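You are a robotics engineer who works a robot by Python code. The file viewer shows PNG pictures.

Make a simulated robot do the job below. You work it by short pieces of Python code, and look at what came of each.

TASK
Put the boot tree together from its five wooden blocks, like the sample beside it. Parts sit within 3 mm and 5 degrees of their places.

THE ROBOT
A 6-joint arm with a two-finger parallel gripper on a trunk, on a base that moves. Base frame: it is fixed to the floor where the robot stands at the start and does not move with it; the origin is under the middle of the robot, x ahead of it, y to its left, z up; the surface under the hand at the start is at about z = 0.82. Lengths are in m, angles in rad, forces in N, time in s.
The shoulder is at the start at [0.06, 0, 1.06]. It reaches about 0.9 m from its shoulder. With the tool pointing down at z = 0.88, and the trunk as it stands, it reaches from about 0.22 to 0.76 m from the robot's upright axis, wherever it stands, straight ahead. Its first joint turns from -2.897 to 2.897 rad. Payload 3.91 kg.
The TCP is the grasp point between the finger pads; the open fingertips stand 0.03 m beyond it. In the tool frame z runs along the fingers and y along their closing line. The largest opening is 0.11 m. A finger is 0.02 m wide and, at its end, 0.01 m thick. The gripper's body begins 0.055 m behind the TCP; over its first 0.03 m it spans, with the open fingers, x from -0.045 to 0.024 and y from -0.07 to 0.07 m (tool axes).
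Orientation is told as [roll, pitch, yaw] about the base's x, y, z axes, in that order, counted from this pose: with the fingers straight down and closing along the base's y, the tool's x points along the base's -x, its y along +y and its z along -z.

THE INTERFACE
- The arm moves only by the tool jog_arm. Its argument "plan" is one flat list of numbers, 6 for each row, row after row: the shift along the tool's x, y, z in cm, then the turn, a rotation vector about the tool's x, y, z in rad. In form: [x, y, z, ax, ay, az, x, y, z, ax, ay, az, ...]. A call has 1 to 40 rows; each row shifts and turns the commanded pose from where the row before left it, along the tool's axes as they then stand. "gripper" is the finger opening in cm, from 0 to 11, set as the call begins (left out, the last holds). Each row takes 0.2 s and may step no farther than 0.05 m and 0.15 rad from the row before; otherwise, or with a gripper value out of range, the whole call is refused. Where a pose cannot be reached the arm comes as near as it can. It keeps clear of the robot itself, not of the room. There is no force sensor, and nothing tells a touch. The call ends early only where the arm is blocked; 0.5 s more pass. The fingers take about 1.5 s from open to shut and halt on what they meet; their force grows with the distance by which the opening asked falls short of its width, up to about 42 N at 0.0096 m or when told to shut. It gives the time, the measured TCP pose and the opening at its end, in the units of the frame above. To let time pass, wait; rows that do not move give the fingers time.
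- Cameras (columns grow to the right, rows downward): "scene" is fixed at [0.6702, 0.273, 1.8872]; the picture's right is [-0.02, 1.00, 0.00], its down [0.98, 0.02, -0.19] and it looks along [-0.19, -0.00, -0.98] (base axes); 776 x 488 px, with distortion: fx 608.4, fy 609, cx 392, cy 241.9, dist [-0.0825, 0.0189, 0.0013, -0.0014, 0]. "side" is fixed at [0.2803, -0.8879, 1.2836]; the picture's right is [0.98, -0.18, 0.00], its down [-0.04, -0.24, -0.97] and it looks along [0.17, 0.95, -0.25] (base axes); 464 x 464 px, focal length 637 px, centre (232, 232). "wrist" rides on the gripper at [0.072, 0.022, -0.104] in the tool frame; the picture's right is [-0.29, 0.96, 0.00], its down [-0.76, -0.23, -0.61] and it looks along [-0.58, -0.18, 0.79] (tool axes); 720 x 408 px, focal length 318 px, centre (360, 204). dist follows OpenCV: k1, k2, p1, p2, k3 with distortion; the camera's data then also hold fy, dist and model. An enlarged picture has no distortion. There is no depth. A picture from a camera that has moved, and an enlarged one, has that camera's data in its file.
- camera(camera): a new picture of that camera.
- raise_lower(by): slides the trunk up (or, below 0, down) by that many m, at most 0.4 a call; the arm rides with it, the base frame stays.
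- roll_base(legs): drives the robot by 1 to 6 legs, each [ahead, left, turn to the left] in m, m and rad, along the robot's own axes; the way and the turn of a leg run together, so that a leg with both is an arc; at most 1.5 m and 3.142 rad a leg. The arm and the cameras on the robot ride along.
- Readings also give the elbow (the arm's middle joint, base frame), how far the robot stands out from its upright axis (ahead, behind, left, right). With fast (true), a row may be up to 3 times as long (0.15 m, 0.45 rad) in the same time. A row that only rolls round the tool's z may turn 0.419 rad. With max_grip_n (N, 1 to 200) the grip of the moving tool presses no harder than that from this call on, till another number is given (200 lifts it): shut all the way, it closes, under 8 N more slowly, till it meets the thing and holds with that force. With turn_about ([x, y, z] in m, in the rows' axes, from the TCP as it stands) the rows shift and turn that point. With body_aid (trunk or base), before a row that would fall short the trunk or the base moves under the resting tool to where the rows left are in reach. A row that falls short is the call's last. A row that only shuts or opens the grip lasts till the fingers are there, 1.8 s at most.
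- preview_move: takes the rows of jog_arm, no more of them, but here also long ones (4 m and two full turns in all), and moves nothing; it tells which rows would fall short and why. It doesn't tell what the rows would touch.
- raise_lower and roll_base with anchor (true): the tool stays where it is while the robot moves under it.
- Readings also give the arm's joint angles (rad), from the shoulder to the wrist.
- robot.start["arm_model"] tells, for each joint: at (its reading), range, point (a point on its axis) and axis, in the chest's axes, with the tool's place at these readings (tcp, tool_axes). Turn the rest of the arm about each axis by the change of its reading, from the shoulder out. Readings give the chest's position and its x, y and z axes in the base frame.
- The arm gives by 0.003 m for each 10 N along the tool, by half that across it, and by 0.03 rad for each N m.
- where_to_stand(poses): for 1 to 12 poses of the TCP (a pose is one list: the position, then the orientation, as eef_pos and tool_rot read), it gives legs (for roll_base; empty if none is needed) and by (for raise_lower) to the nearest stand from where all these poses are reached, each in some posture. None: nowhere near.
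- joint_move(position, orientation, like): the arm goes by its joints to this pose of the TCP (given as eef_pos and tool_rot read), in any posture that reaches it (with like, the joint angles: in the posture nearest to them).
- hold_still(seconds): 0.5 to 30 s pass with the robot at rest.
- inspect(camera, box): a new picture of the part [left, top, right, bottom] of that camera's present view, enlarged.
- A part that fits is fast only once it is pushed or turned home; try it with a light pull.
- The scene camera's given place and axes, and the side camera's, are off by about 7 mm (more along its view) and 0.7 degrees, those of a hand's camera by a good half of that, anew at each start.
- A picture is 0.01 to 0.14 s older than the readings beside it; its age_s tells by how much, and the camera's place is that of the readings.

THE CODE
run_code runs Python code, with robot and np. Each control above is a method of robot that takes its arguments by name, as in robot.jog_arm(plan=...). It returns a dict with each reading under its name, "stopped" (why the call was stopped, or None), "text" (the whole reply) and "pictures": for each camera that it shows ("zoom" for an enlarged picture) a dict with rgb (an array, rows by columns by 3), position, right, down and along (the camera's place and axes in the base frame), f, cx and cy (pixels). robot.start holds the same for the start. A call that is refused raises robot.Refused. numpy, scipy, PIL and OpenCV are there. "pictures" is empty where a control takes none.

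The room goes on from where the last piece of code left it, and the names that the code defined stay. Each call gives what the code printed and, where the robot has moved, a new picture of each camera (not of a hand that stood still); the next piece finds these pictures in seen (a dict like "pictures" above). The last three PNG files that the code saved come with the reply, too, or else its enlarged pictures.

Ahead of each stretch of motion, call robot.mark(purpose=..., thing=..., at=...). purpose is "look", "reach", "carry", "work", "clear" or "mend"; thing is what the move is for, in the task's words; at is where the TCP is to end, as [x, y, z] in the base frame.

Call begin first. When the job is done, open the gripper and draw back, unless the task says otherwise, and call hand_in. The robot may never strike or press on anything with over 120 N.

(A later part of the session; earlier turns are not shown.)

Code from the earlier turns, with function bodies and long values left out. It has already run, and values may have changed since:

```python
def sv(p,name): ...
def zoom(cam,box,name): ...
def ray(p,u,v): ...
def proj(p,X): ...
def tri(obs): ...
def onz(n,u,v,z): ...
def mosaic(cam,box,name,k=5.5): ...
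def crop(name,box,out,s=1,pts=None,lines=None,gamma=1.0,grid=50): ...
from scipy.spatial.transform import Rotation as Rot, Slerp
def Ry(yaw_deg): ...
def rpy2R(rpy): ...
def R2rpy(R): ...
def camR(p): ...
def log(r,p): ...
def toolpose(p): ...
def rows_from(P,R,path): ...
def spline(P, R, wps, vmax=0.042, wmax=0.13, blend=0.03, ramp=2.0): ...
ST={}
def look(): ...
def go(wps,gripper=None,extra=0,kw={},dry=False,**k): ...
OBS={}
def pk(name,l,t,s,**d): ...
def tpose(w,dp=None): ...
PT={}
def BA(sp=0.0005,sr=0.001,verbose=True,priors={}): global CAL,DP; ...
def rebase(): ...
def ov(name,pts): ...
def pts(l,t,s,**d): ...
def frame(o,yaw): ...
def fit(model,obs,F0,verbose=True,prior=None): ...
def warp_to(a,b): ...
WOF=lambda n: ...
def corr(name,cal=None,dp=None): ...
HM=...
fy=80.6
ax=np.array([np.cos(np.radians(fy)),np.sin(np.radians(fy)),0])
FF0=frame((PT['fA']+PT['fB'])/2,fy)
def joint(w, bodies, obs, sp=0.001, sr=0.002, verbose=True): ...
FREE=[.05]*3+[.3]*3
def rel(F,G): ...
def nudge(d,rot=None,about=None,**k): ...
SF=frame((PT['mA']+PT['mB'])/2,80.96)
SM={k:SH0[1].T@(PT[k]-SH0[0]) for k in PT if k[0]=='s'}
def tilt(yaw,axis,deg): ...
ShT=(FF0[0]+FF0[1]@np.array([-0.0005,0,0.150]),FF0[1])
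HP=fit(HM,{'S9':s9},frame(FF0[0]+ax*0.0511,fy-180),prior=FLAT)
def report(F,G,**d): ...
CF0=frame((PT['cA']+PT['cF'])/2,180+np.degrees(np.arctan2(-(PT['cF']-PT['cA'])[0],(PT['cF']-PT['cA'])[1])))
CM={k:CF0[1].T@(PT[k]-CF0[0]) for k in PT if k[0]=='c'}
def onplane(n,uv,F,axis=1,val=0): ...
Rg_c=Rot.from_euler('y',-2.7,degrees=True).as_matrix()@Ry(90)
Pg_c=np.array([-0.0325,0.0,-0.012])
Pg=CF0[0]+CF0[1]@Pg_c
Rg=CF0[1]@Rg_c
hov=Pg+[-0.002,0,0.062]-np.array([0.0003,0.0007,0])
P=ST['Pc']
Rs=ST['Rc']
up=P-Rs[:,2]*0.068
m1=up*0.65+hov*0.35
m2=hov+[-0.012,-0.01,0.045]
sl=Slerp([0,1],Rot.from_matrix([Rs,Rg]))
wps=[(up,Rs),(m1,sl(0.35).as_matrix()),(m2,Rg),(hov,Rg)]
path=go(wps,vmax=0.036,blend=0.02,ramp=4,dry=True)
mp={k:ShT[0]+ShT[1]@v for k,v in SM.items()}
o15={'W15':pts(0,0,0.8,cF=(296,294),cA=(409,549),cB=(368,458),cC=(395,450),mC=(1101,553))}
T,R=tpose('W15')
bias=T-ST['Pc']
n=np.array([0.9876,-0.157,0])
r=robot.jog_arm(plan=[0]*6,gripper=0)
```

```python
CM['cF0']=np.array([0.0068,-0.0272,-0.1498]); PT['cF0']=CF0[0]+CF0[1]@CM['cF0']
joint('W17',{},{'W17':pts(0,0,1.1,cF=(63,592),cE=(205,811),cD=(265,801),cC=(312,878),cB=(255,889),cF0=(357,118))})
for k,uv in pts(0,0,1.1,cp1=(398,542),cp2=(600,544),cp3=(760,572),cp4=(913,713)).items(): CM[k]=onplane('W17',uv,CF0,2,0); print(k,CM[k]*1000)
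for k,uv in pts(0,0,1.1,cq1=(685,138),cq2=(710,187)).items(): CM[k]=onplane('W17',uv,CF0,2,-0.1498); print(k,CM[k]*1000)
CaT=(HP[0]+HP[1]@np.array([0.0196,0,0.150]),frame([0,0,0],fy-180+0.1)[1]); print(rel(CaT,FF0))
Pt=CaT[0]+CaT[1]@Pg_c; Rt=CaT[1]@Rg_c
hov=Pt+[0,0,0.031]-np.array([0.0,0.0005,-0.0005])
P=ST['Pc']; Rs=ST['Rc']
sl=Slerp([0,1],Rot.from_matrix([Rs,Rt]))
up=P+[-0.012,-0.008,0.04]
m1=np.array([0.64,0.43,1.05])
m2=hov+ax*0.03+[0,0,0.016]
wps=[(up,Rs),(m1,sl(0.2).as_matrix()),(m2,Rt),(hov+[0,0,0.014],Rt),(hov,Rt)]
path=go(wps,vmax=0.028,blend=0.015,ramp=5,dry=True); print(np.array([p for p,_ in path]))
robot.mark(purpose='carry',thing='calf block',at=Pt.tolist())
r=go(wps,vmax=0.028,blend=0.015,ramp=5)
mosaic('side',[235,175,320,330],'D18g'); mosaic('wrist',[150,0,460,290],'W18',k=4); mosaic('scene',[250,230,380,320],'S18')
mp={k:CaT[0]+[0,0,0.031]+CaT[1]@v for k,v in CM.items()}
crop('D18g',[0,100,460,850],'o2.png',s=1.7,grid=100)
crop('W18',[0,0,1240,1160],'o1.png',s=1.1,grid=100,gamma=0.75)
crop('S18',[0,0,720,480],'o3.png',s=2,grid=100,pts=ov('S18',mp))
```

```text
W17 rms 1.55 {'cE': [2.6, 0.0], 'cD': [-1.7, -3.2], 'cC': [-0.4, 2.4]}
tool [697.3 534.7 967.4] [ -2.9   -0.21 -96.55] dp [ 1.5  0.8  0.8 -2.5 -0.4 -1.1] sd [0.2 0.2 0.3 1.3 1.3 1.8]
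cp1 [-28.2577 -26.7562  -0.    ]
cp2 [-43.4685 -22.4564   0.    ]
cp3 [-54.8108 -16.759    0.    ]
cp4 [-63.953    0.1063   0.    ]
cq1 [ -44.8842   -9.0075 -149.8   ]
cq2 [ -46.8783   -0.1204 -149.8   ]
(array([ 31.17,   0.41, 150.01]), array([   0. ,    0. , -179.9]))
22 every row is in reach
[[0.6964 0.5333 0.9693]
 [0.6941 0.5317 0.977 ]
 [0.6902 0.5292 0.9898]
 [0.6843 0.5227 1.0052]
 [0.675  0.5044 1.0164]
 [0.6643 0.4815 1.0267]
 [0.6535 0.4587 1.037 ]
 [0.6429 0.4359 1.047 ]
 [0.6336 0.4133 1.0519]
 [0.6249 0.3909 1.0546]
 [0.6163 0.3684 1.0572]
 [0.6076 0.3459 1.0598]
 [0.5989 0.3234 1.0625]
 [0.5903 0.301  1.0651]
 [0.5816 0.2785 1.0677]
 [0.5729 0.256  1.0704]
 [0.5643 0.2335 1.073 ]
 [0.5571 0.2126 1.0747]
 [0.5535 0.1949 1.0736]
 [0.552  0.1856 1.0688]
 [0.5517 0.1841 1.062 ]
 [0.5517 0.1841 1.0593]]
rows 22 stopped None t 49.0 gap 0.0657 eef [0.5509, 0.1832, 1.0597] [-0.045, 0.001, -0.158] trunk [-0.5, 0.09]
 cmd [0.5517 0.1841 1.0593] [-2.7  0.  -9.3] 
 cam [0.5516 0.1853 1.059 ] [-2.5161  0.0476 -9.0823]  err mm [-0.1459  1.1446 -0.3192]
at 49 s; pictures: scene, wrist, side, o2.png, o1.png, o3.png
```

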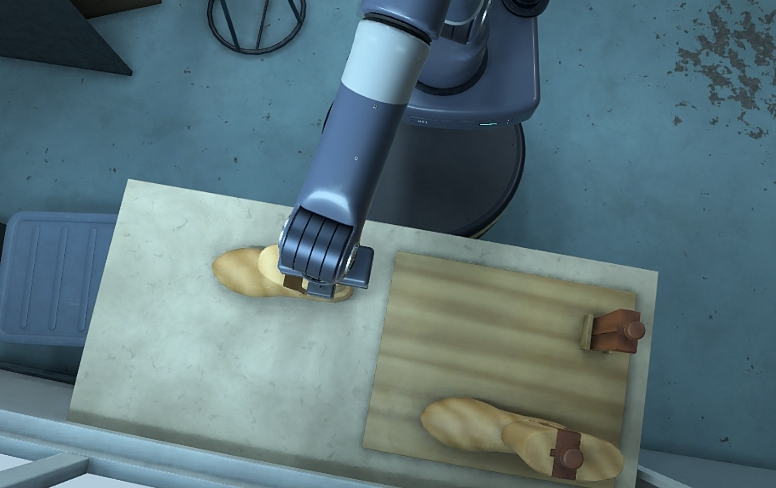

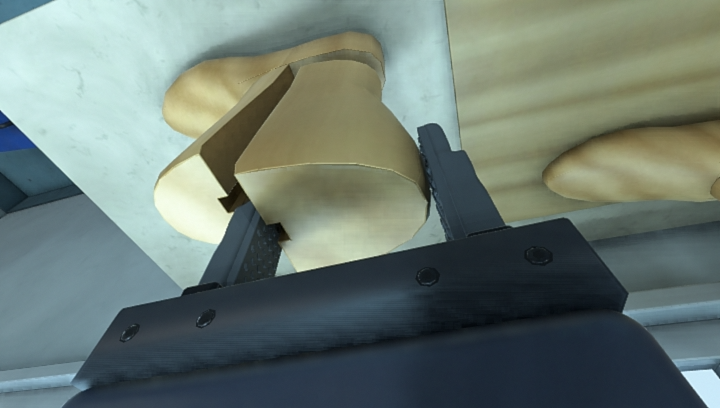

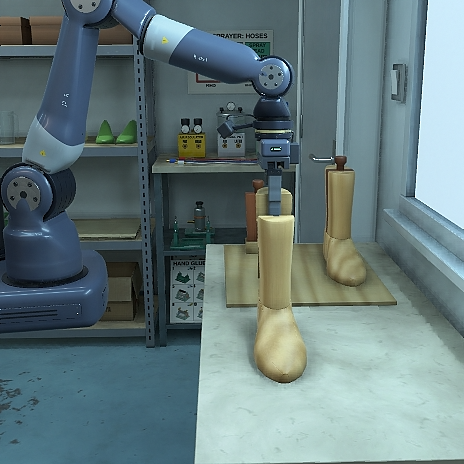

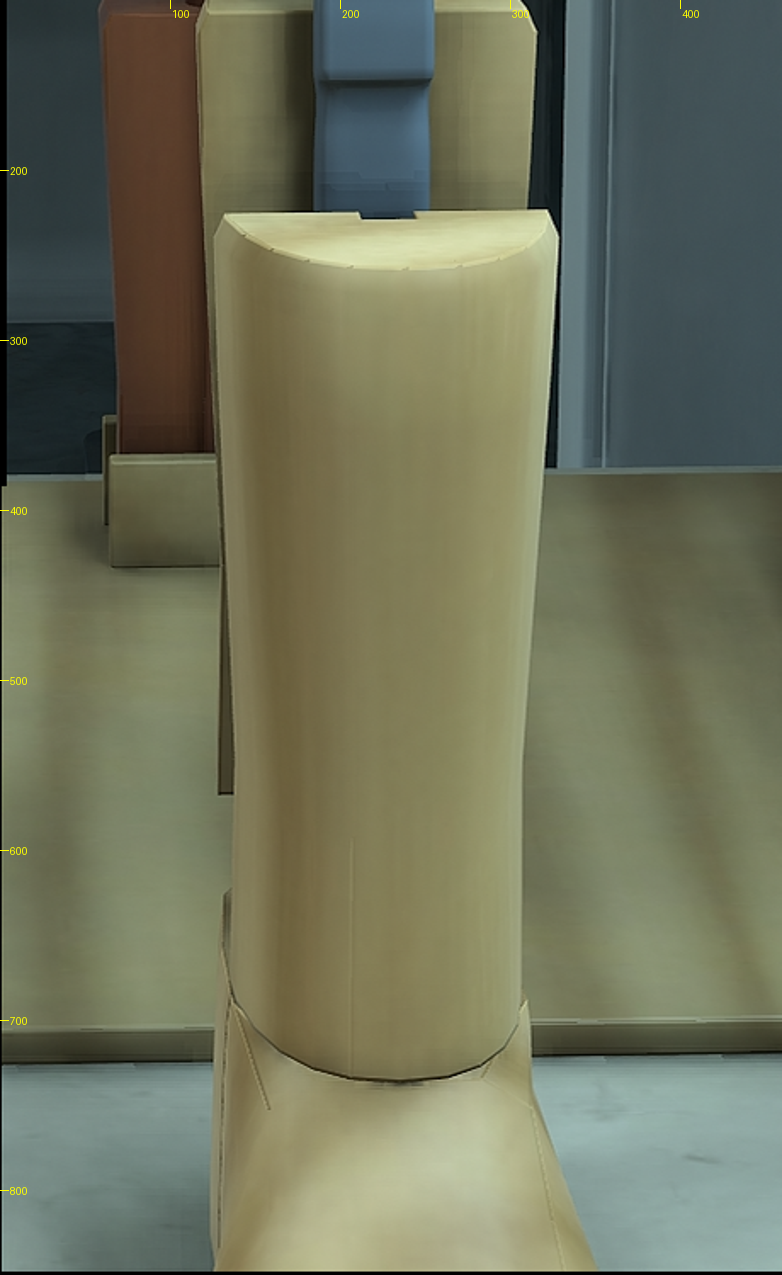

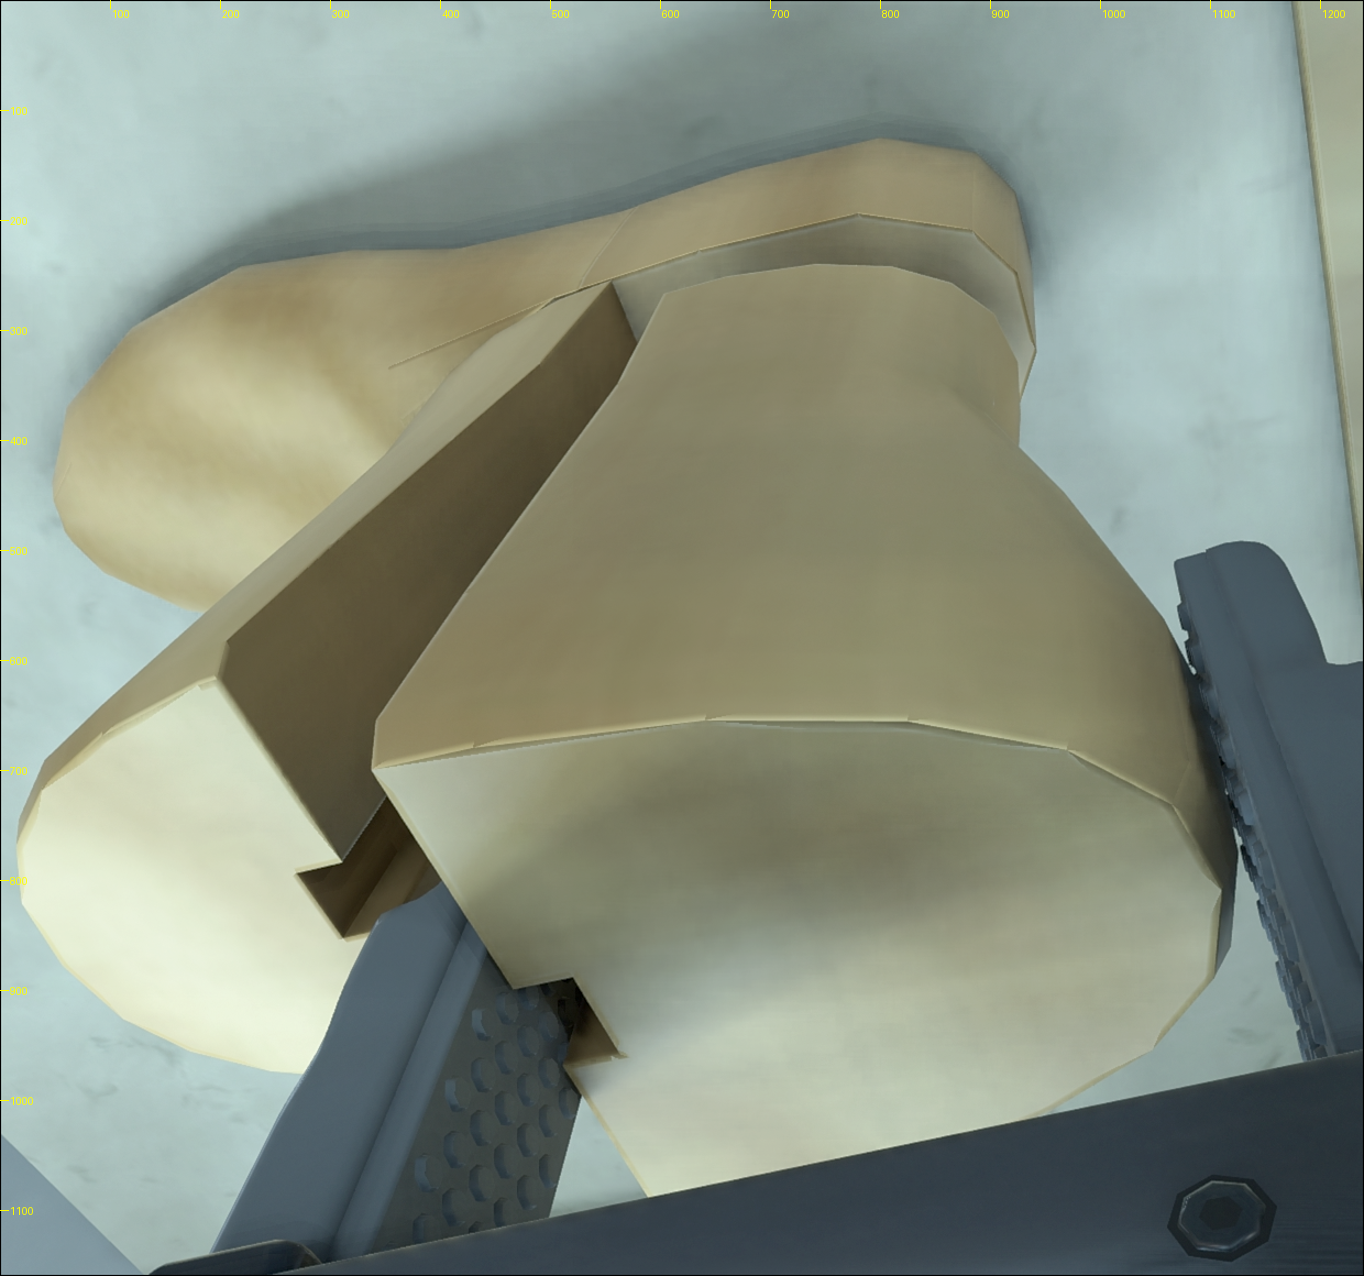

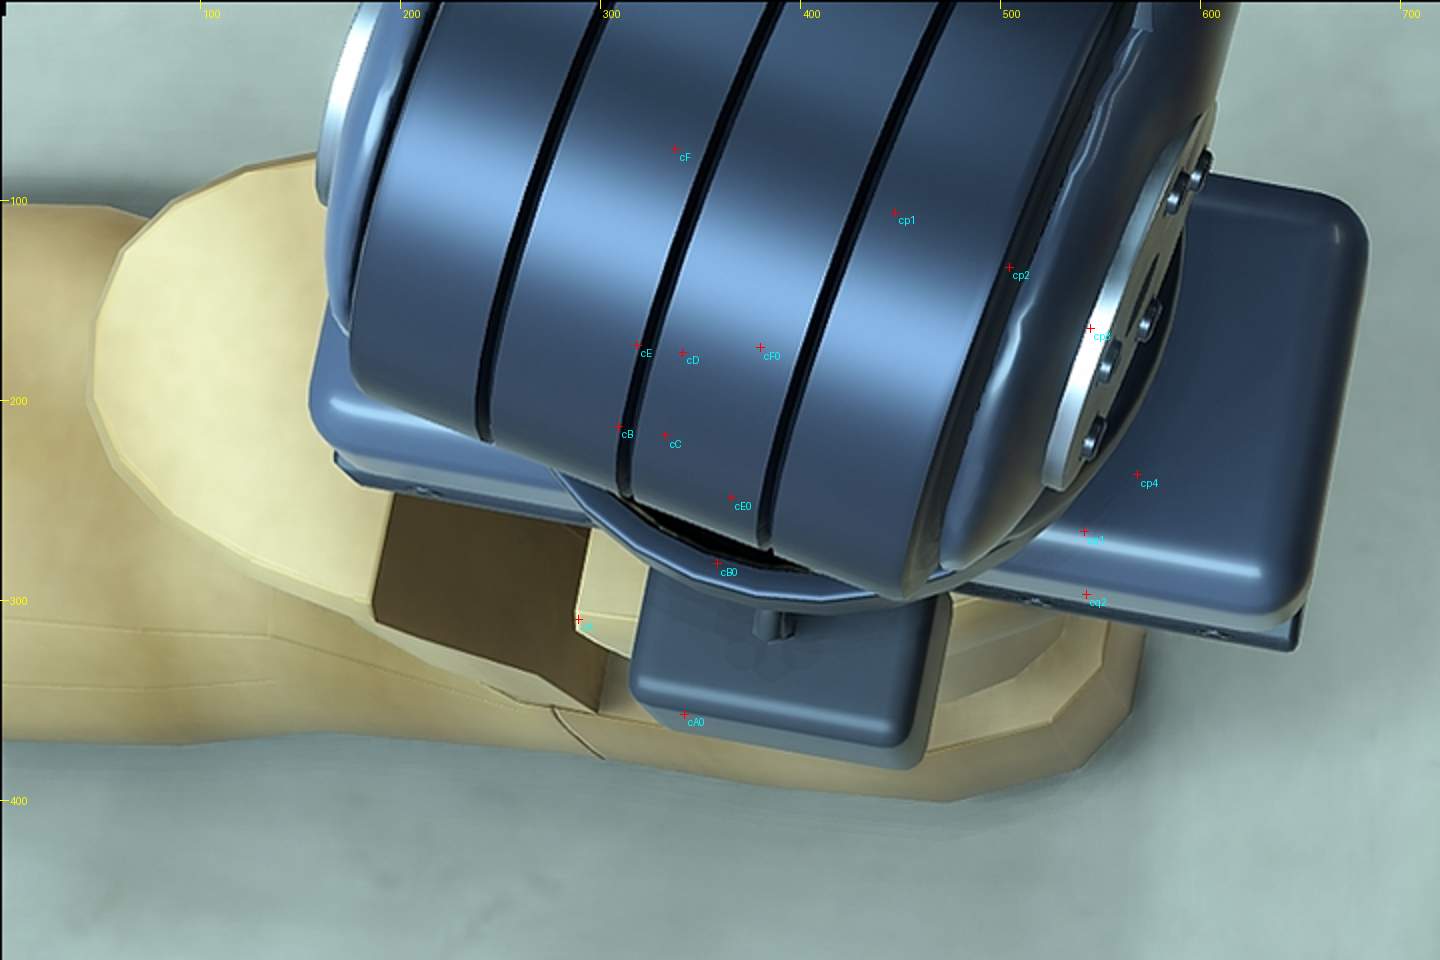

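```python
s15=pts(150,0,1.8,sF=(643,143),sE=(610,307),sD=(568,300),sC=(553,367),sB=(593,375),sA=(557,543),sF0=(825,326),sE0=(799,452),sB0=(786,513),sA0=(760,640))
SP=fit(SM,{'S15':s15,'D18g':pts(0,100,1.7,sF=(225,213),sA=(547,210))},ShT,prior=[.01,.01,3e-4,3e-3,3e-3,.1]); print(rel(SP,FF0))
o18={'W18':pts(0,0,1.1,fS=(388,368),v1=(858,214),v2=(973,231),v3=(1016,272),v4=(1036,350),sF0=(611,283),sF=(216,679),sE=(343,860),sD=(295,873),sC=(343,938),cF=(372,768),cF0=(664,294),cE=(513,988),cD=(573,977),cC=(624,1056),cB=(564,1067)),
'D18g':pts(0,100,1.7,cF=(207,12),cA=(528,9),cF0=(219,794)),'S18':pts(0,0,2,cA=(576,615))}
TI=[1.5e-4]*3+[1e-3]*3
Fs=joint('W18',{'calf':(CM,(CaT[0]+[0,0,0.031],CaT[1]),FREE),'heel':(HM,HP,TI),'shin':(SM,SP,TI)},o18)
report(Fs['calf'],FF0,mortise=[-0.0196,0,-0.150],flatbot=[0.0068,0,-0.150]); print(rel(HP,FF0))
C18=Fs['calf']
for k,uv in pts(0,0,1.1,cq1=(993,313),cq2=(1018,362)).items(): print(k,1000*onplane('W18',uv,C18,2,-0.1498))
# the same corners of the sample's calf, in the wrist view taken beside it
crop('W15',[900,0,1250,520],'o1.png',s=2.4,grid=100,gamma=0.55)
```

```text
['S15', 'D18g'] o [ 541.7  121.3 1039.7] rpy [ 0.05  0.03 80.62] rms 0.37 sd [0.1 0.1 0.2 1.1 1.2 4.7]
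(array([ -0.41,   0.07, 149.94]), array([0.05, 0.03, 0.02]))
W18 rms 1.16 {'cE': [3.6, 0.4], 'cD': [-0.2, -2.1], 'cC': [-2.3, 2.4]}
D18g rms 0.62 {}
S18 rms 1.03 {}
tool [ 551.2  185.2 1059.3] [-2.56  0.04 -9.08] dp [-0.4 -0.   0.3 -0.8 -0.  -0. ] sd [0.2 0.2 0.3 1.2 0.9 1.4]
calf [ 546.   152.4 1070.4] [ -0.2    0.13 -99.06] sd [0.1 0.2 0.2 1.8 1.3 4. ]
heel [549.6 172.  889.8] [ -0.    -0.   -99.12] sd [0.1 0.1 0.1 1.  1.  1. ]
shin [ 541.6  121.1 1039.9] [ 0.01  0.03 80.62] sd [0.1 0.2 0.2 0.9 0.9 1. ]
rel (array([ 30.97,   0.9 , 180.57]), array([  -0.2 ,    0.13, -179.66]))
mortise [50.9   1.54 30.61]
flatbot [24.5   1.38 30.56]
(array([50.77,  0.51,  0.01]), array([  -0.  ,   -0.  , -179.73]))
cq1 [ -44.9188   -9.0673 -149.8   ]
cq2 [ -46.9133   -0.2136 -149.8   ]
at 49 s; pictures: o1.png
```

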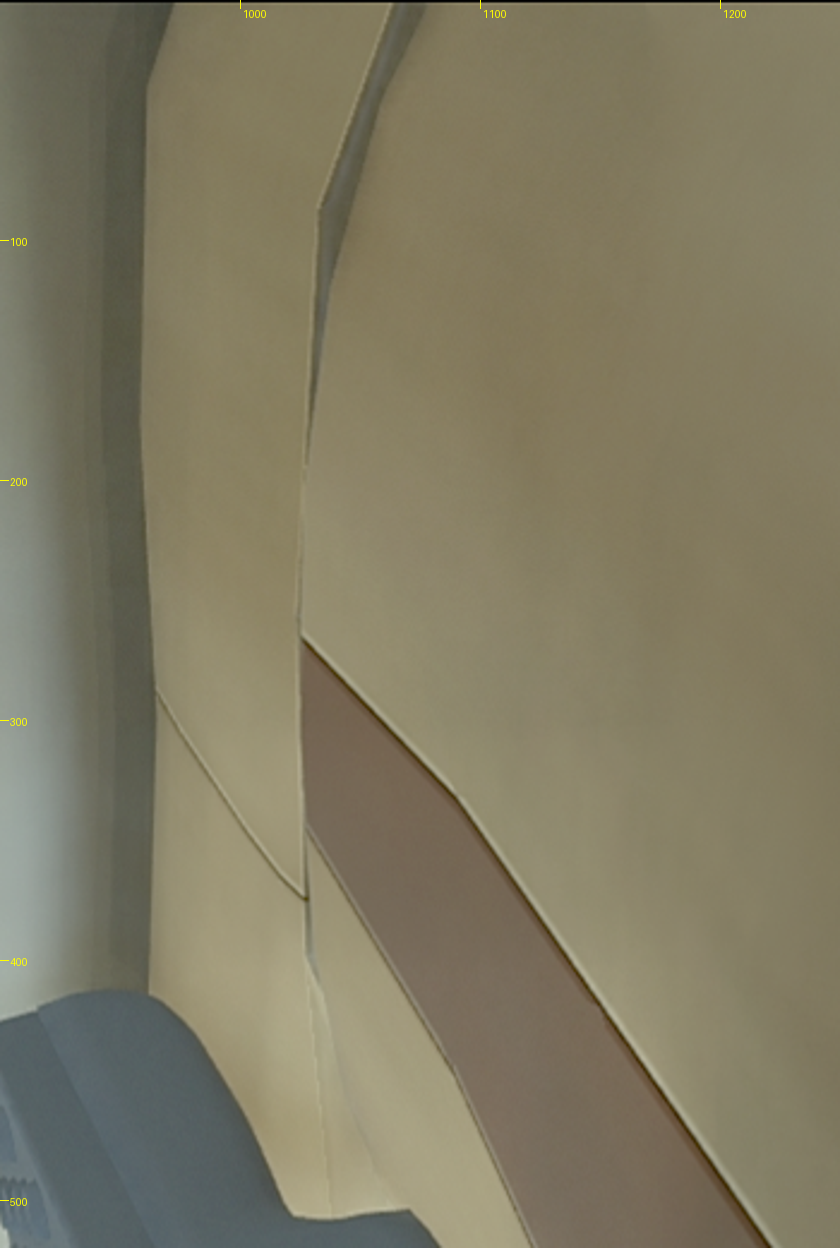

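```python
q=np.array([SF[1].T@(onz(corr('W15'),*uv,0.898)-SF[0])*1000 for uv in pts(900,0,2.4,a=(305,899),b=(307,826),c=(302,636),d=(319,207)).values()]); print(q-q[0])
c=FF0[1]@np.array([-0.0002,-0.0012,0])
robot.mark(purpose='carry',thing='calf block',at=(ST['Pc']+c+[0,0,-0.031]).tolist())
r=go([nudge(c+[0,0,-0.004]),nudge(c+[0,0,-0.016])],vmax=0.004,blend=0.002)
mosaic('side',[235,190,320,330],'D19g'); mosaic('wrist',[150,0,460,290],'W19',k=4)
mp={k:C18[0]+c+[0,0,-0.016]+C18[1]@CM[k] for k in ('cA','cF','cF0','cq1','cq2')}; mp.update({k:PT[k] for k in ('fS',)}); mp.update({k:HP[0]+HP[1]@HM[k] for k in ('v1','v2')}); mp.update({k:SP[0]+SP[1]@SM[k] for k in ('sF','sA','sF0')})
crop('D19g',[0,0,460,750],'o2.png',s=1.7,grid=100,pts=ov('D19g',mp))
crop('W19',[0,0,1240,1160],'o1.png',s=1.0,grid=100,gamma=0.75,pts=ov('W19',mp))
```

```text
[[ 0.      0.      0.    ]
 [ 6.6077 -0.3218  0.    ]
 [22.9859 -0.2954  0.    ]
 [54.8536 -2.3059  0.    ]]
rows 7 stopped None t 50.5 gap 0.0657 eef [0.5532, 0.1826, 1.0426] [-0.045, -0.001, -0.158] trunk [-0.5, 0.09]
 cmd [0.5529 0.1837 1.0433] [-2.7  0.  -9.3] 
 cam [0.5518 0.1843 1.0436] [-2.5412  0.0376 -9.1175]  err mm [-1.1094  0.549   0.3049]
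at 51 s; pictures: scene, wrist, side, o2.png, o1.png
```

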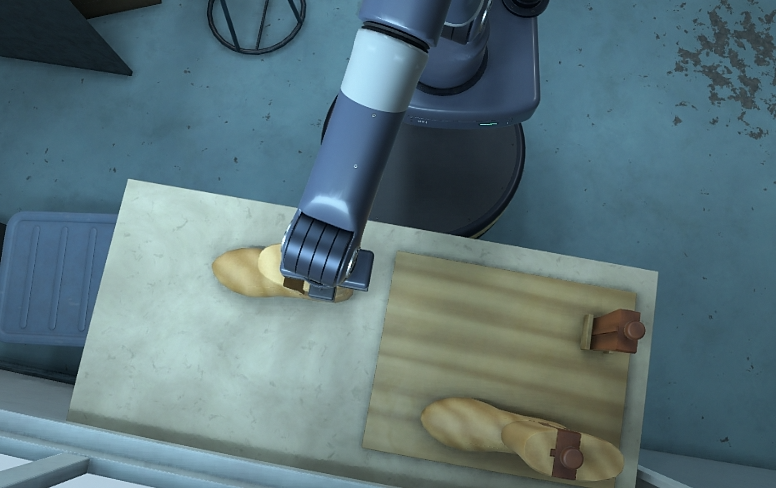

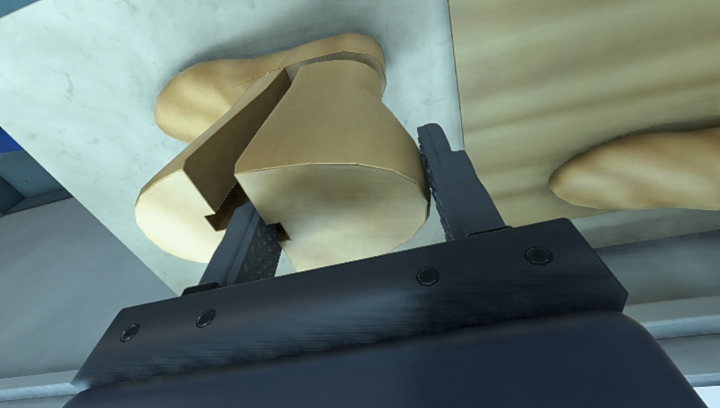

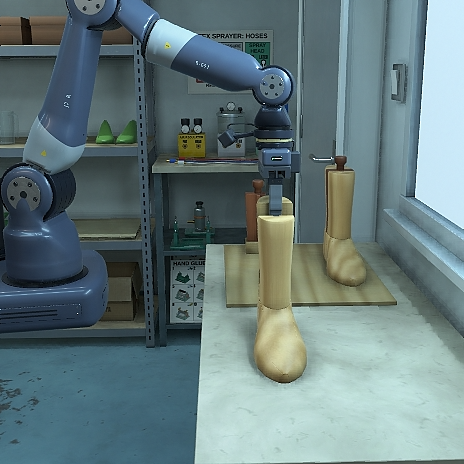

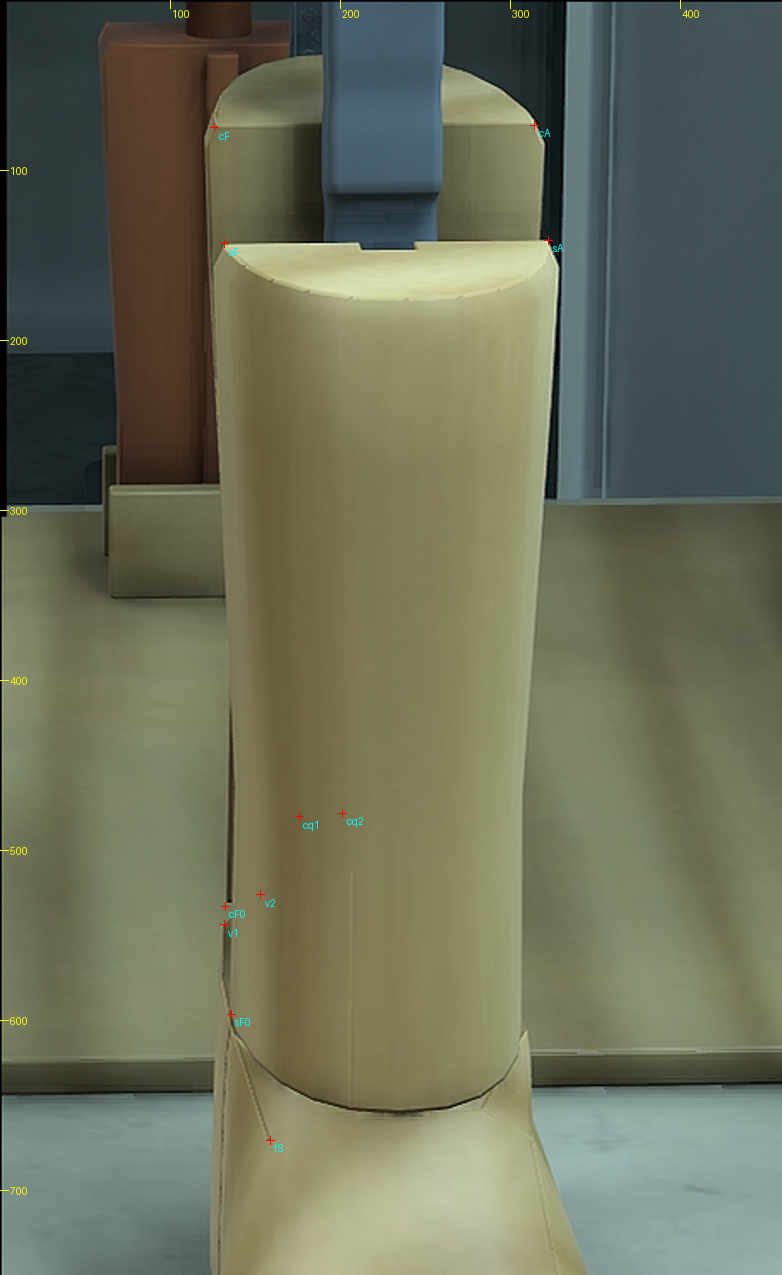

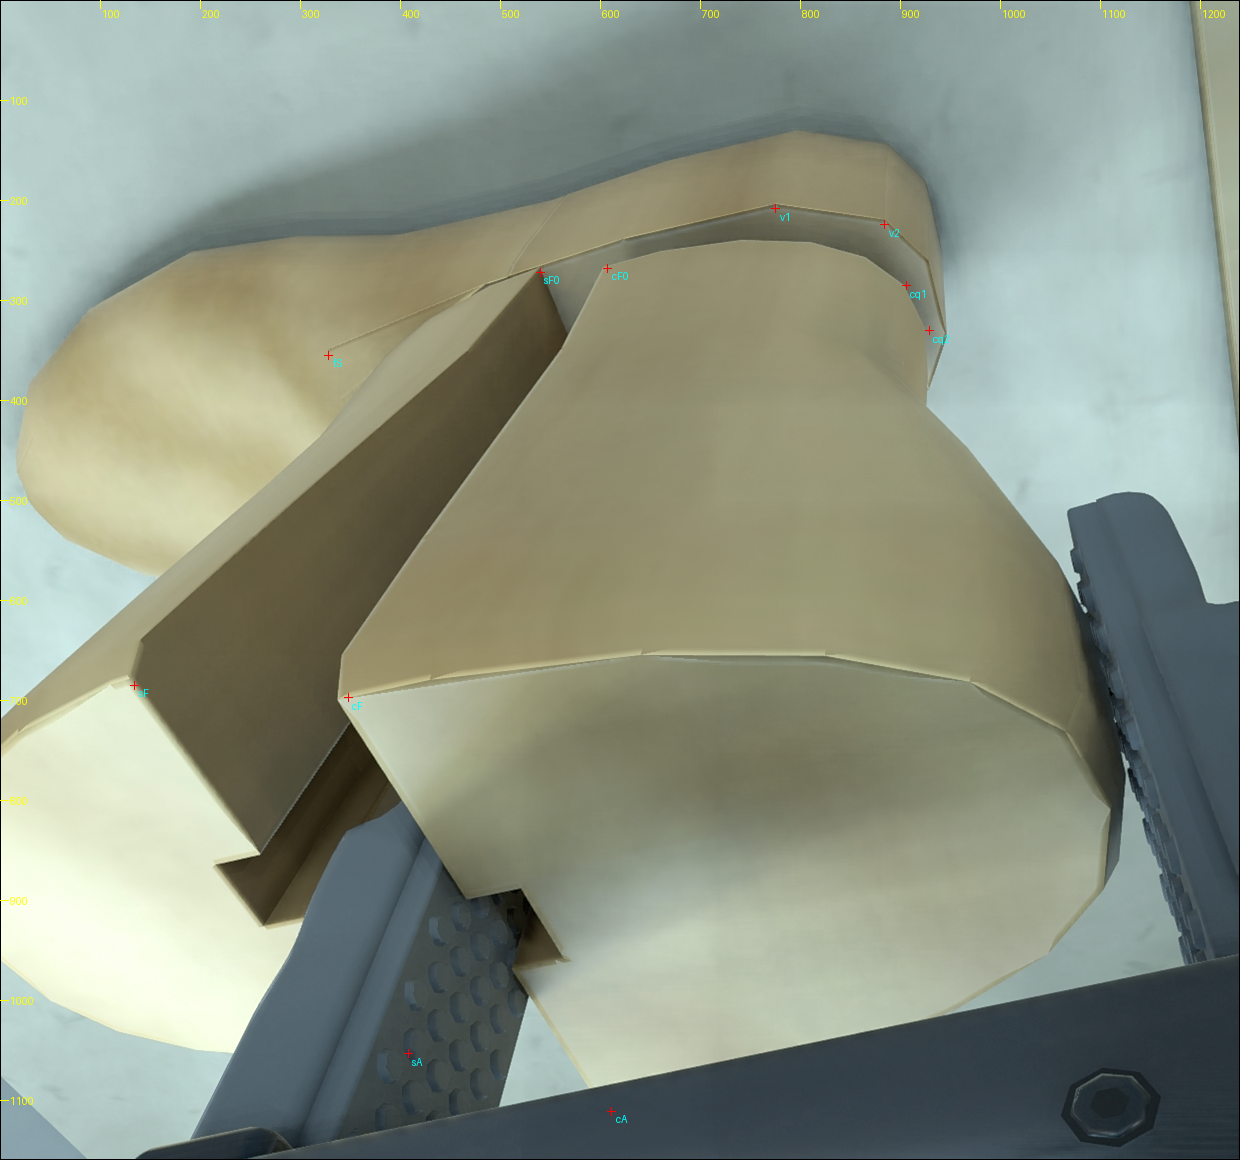

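```python
r=go([nudge([0,0,-0.0154])],vmax=0.004)
mosaic('side',[235,190,320,330],'D20g'); mosaic('wrist',[100,0,460,300],'W20',k=4)
mp={k:CaT[0]+CaT[1]@CM[k] for k in ('cA','cF','cF0','cq1','cq2')}; mp.update({k:PT[k] for k in ('fS',)}); mp.update({k:HP[0]+HP[1]@HM[k] for k in ('v1','v2')}); mp.update({k:SP[0]+SP[1]@SM[k] for k in ('sF','sA','sF0')})
crop('D20g',[0,0,460,750],'o2.png',s=1.7,grid=100,pts=ov('D20g',mp))
crop('W20',[0,0,1440,1200],'o1.png',s=1.0,grid=100,gamma=0.75,pts=ov('W20',mp))
for k in ('kA','kB','kC','kD'): print(k,PT[k])
KC=(PT['kA']+PT['kB']+PT['kC']+PT['kD'])/4
d=PT['kB']-PT['kA']+PT['kD']-PT['kC']; ky=90+np.degrees(np.arctan2(d[1],d[0])); print(KC,ky)
KF0=frame(KC,ky)
KM={k:KF0[1].T@(PT[k]-KC) for k in ('kA','kB','kC','kD')}
for k in ('kA0','kC0'): KM[k]=onplane('W1',OBS[('W1',k)],KF0,2,0.828-KC[2])
for k in KM: print(k,KM[k]*1000)
crop('W15',[0,0,520,300],'o3.png',s=2.5,grid=100,gamma=0.6)
```

```text
rows 6 stopped None t 51.9 gap 0.0657 eef [0.5521, 0.1833, 1.0281] [-0.046, 0.004, -0.158] trunk [-0.5, 0.09]
 cmd [0.5529 0.1837 1.0279] [-2.7  0.  -9.3] 
 cam [0.554  0.1848 1.0282] [-2.6066  0.1096 -9.1019]  err mm [1.1545 1.0719 0.3438]
kA [0.5937 0.6123 0.9779]
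kB [0.6519 0.6039 0.9772]
kC [0.5984 0.6425 0.978 ]
kD [0.6568 0.6329 0.9779]
[0.6252 0.6229 0.9777] 81.20339065799226
kA [-15.3037  29.4849   0.1766]
kB [-14.7062 -29.2888  -0.525 ]
kC [15.3037 29.4759  0.226 ]
kD [ 14.7062 -29.6721   0.1224]
kA0 [  -8.1314   26.9483 -149.7488]
kC0 [   8.1519   26.6884 -149.7488]
at 52 s; pictures: scene, wrist, side, o2.png, o1.png, o3.png
```

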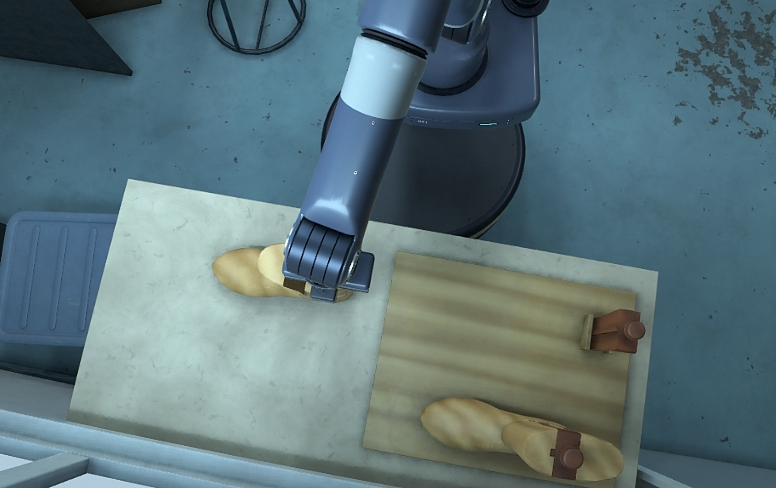

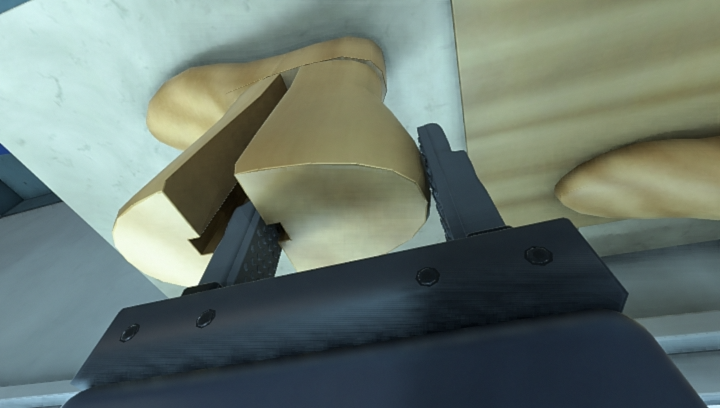

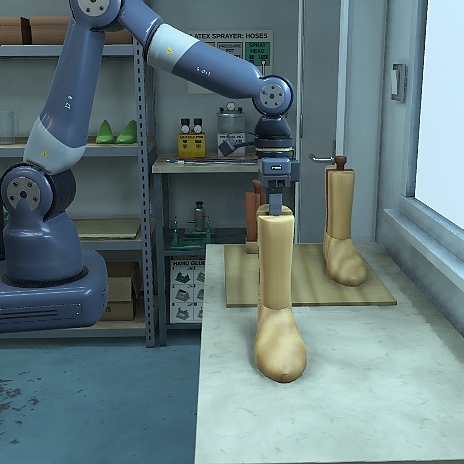

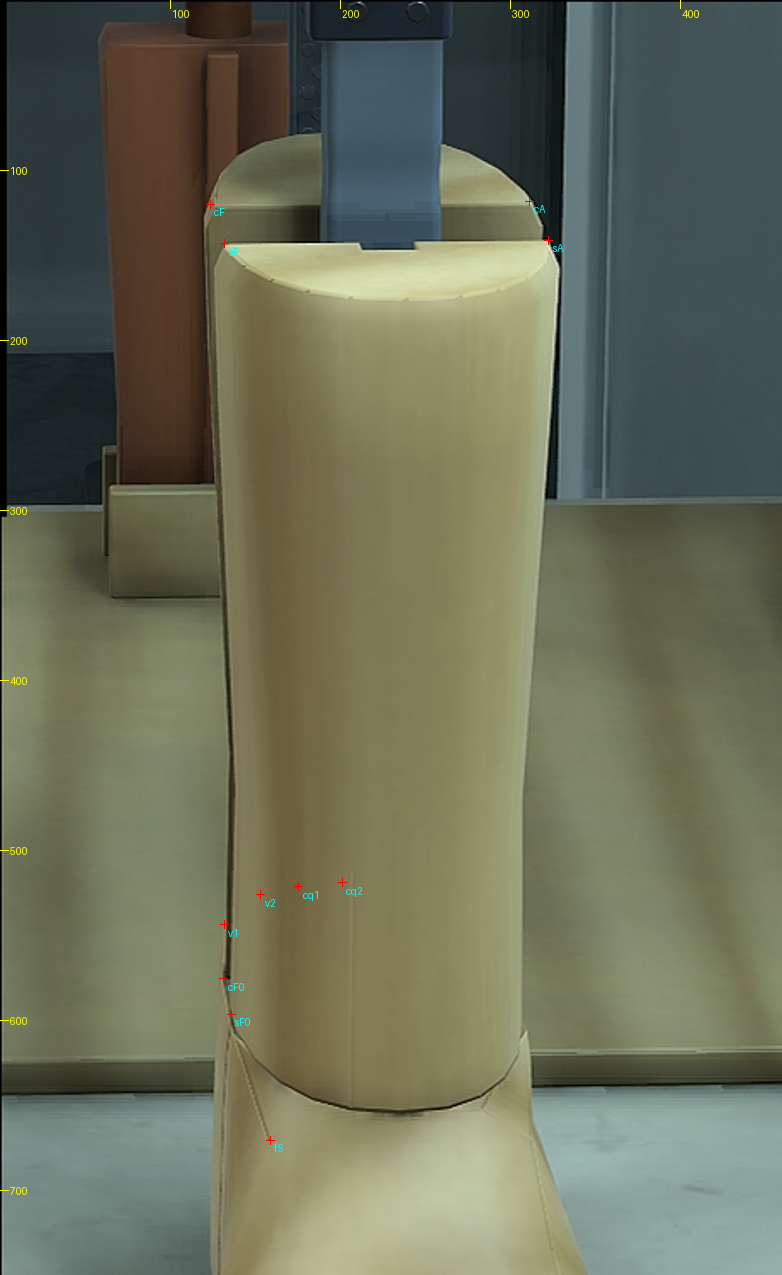

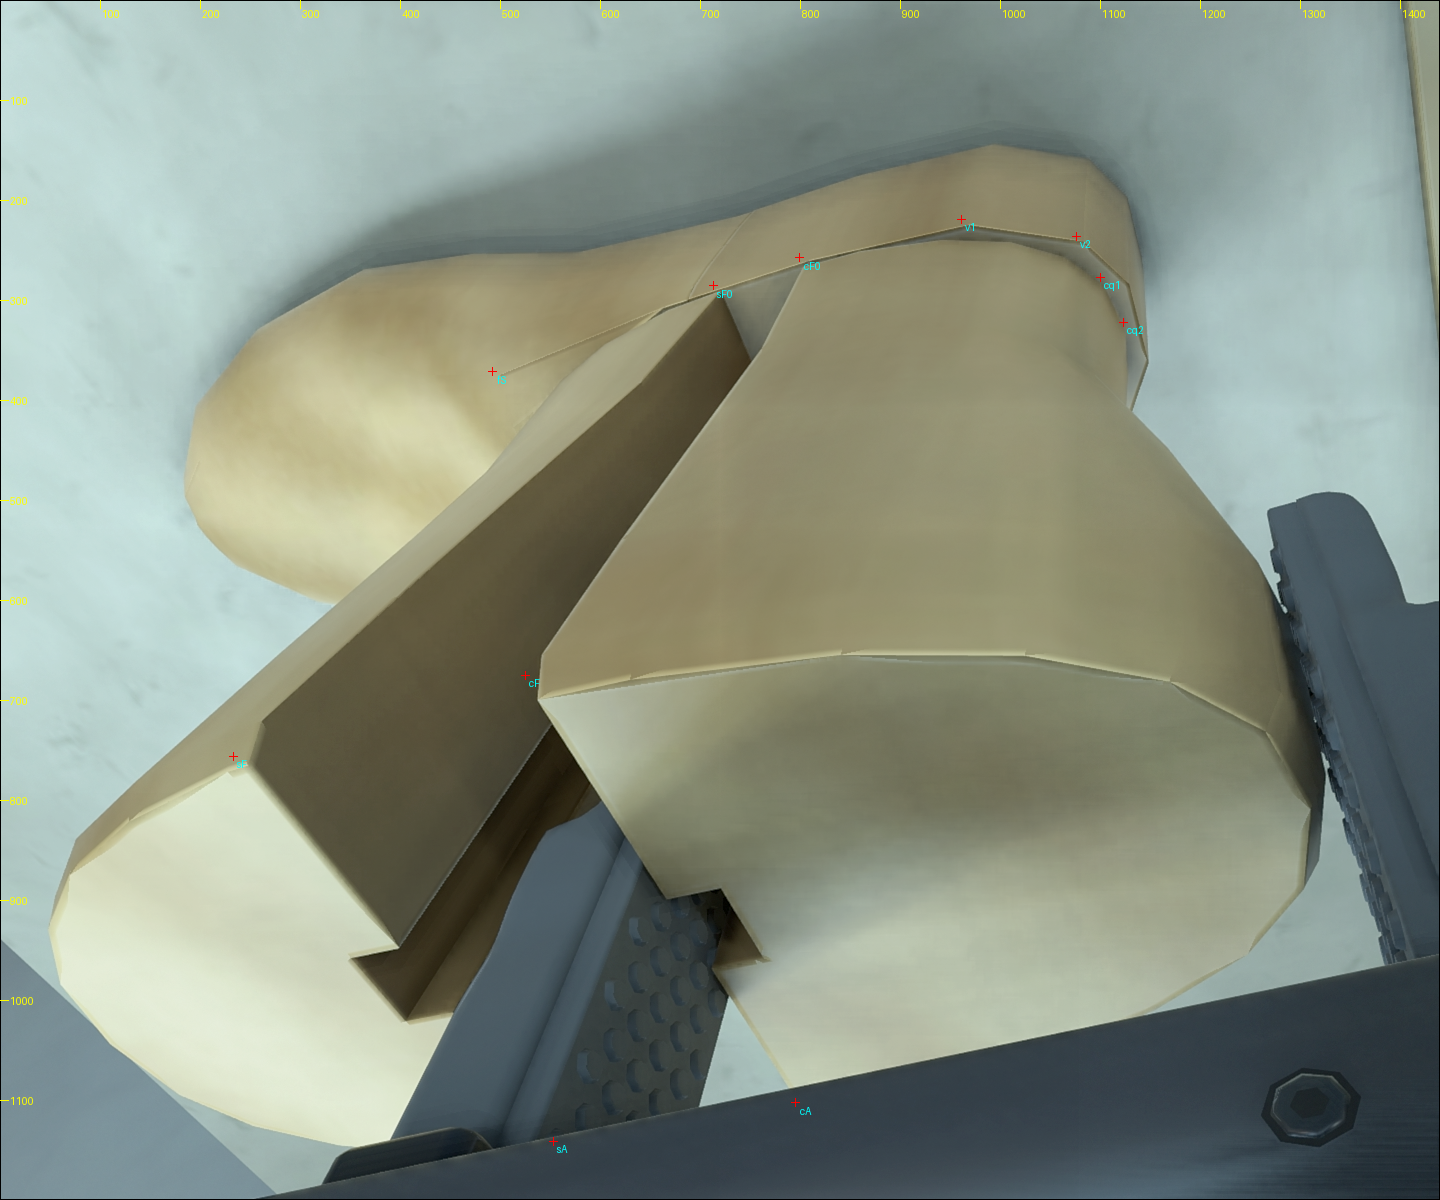

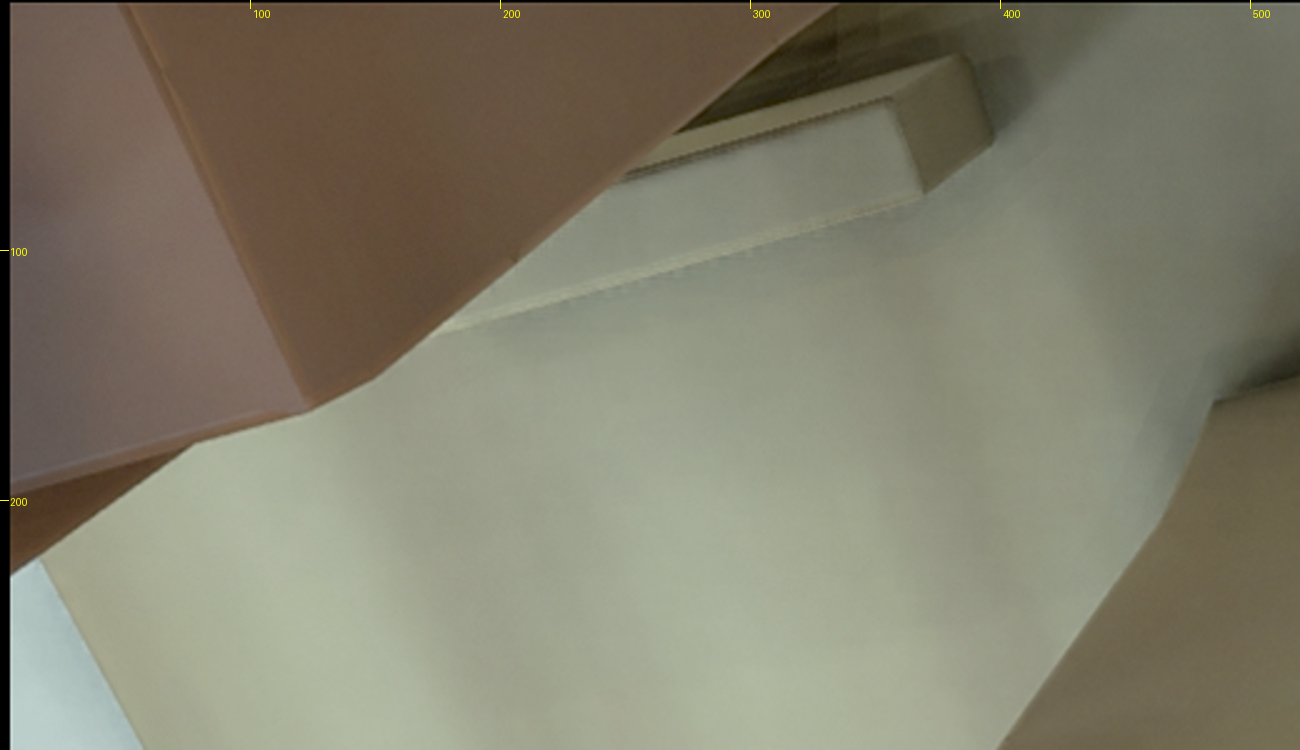

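```python
Pg_k=np.array([0,0,0.004]); Rg_k=Ry(-180)
Pg=KF0[0]+KF0[1]@Pg_k; Rg=KF0[1]@Rg_k; print(Pg,np.degrees(R2rpy(Rg)))
hov=Pg+[0,0,0.045]+np.array([0.0008,-0.0003,0.0005])
P=ST['Pc']; Rs=ST['Rc']
up=P-Rs[:,2]*0.072
m1=up*0.7+hov*0.3; m1[2]=up[2]+0.004
m2=hov+[0,-0.008,0.04]
sl=Slerp([0,1],Rot.from_matrix([Rs,Rg]))
wps=[(up,Rs),(m1,sl(0.3).as_matrix()),(m2,Rg),(hov,Rg)]
path=go(wps,vmax=0.036,blend=0.02,ramp=4,dry=True)
print(np.array([p for p,_ in path]))
robot.mark(purpose='clear',thing='calf block',at=up.tolist())
r=robot.jog_arm(plan=[0]*6,gripper=7.7); print(r['finger_gap'],r['t'])
robot.mark(purpose='reach',thing='key block (middle wedge)',at=Pg.tolist())
r=go(wps,gripper=8.5,vmax=0.036,blend=0.02,ramp=4)
mosaic('wrist',[220,0,520,290],'W21',k=4); mosaic('side',[225,150,320,330],'D21g'); mosaic('scene',[200,230,380,320],'S21')
crop('W21',[0,0,1200,1160],'o1.png',s=1.0,grid=100,gamma=0.65,pts=ov('W21',{k:KF0[0]+KF0[1]@v for k,v in KM.items()}))
crop('D21g',[0,0,520,600],'o2.png',s=1.7,grid=100)
mp={k:SP[0]+SP[1]@v for k,v in SM.items() if k[-1]!='0'}; mp.update({k:CaT[0]+CaT[1]@CM[k] for k in 'cA cB cC cD cE cF cp4'.split()})
crop('S21',[280,20,880,420],'o3.png',s=2.3,grid=100,pts=ov('S21',mp))
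```

```text
[0.6252 0.6229 0.9817] [  0.       0.     -98.7966]
20 every row is in reach
[[0.5529 0.1839 1.0322]
 [0.553  0.1845 1.045 ]
 [0.5532 0.1855 1.0664]
 [0.554  0.1904 1.0929]
 [0.5585 0.2175 1.1008]
 [0.5641 0.2513 1.1018]
 [0.5698 0.2851 1.1028]
 [0.5754 0.3189 1.103 ]
 [0.5812 0.3525 1.0995]
 [0.5869 0.3861 1.0954]
 [0.5926 0.4196 1.0913]
 [0.5984 0.4532 1.0871]
 [0.6041 0.4867 1.083 ]
 [0.6099 0.5203 1.0789]
 [0.6156 0.5538 1.0747]
 [0.6214 0.5874 1.0706]
 [0.6253 0.6118 1.0615]
 [0.626  0.6192 1.0441]
 [0.626  0.6218 1.0315]
 [0.626  0.6226 1.0272]]
0.0769 52.5
rows 20 stopped None t 57.0 gap 0.085 eef [0.6251, 0.6233, 1.0271] [0.002, 0.001, -1.718] trunk [-0.5, 0.09]
 cmd [0.626  0.6226 1.0272] [  0.       0.     -98.7966] 
 cam [0.6265 0.6239 1.0261] [  0.0543  -0.0307 -98.347 ]  err mm [ 0.4822  1.3198 -1.1304]
at 57 s; pictures: scene, wrist, side, o1.png, o2.png, o3.png
```

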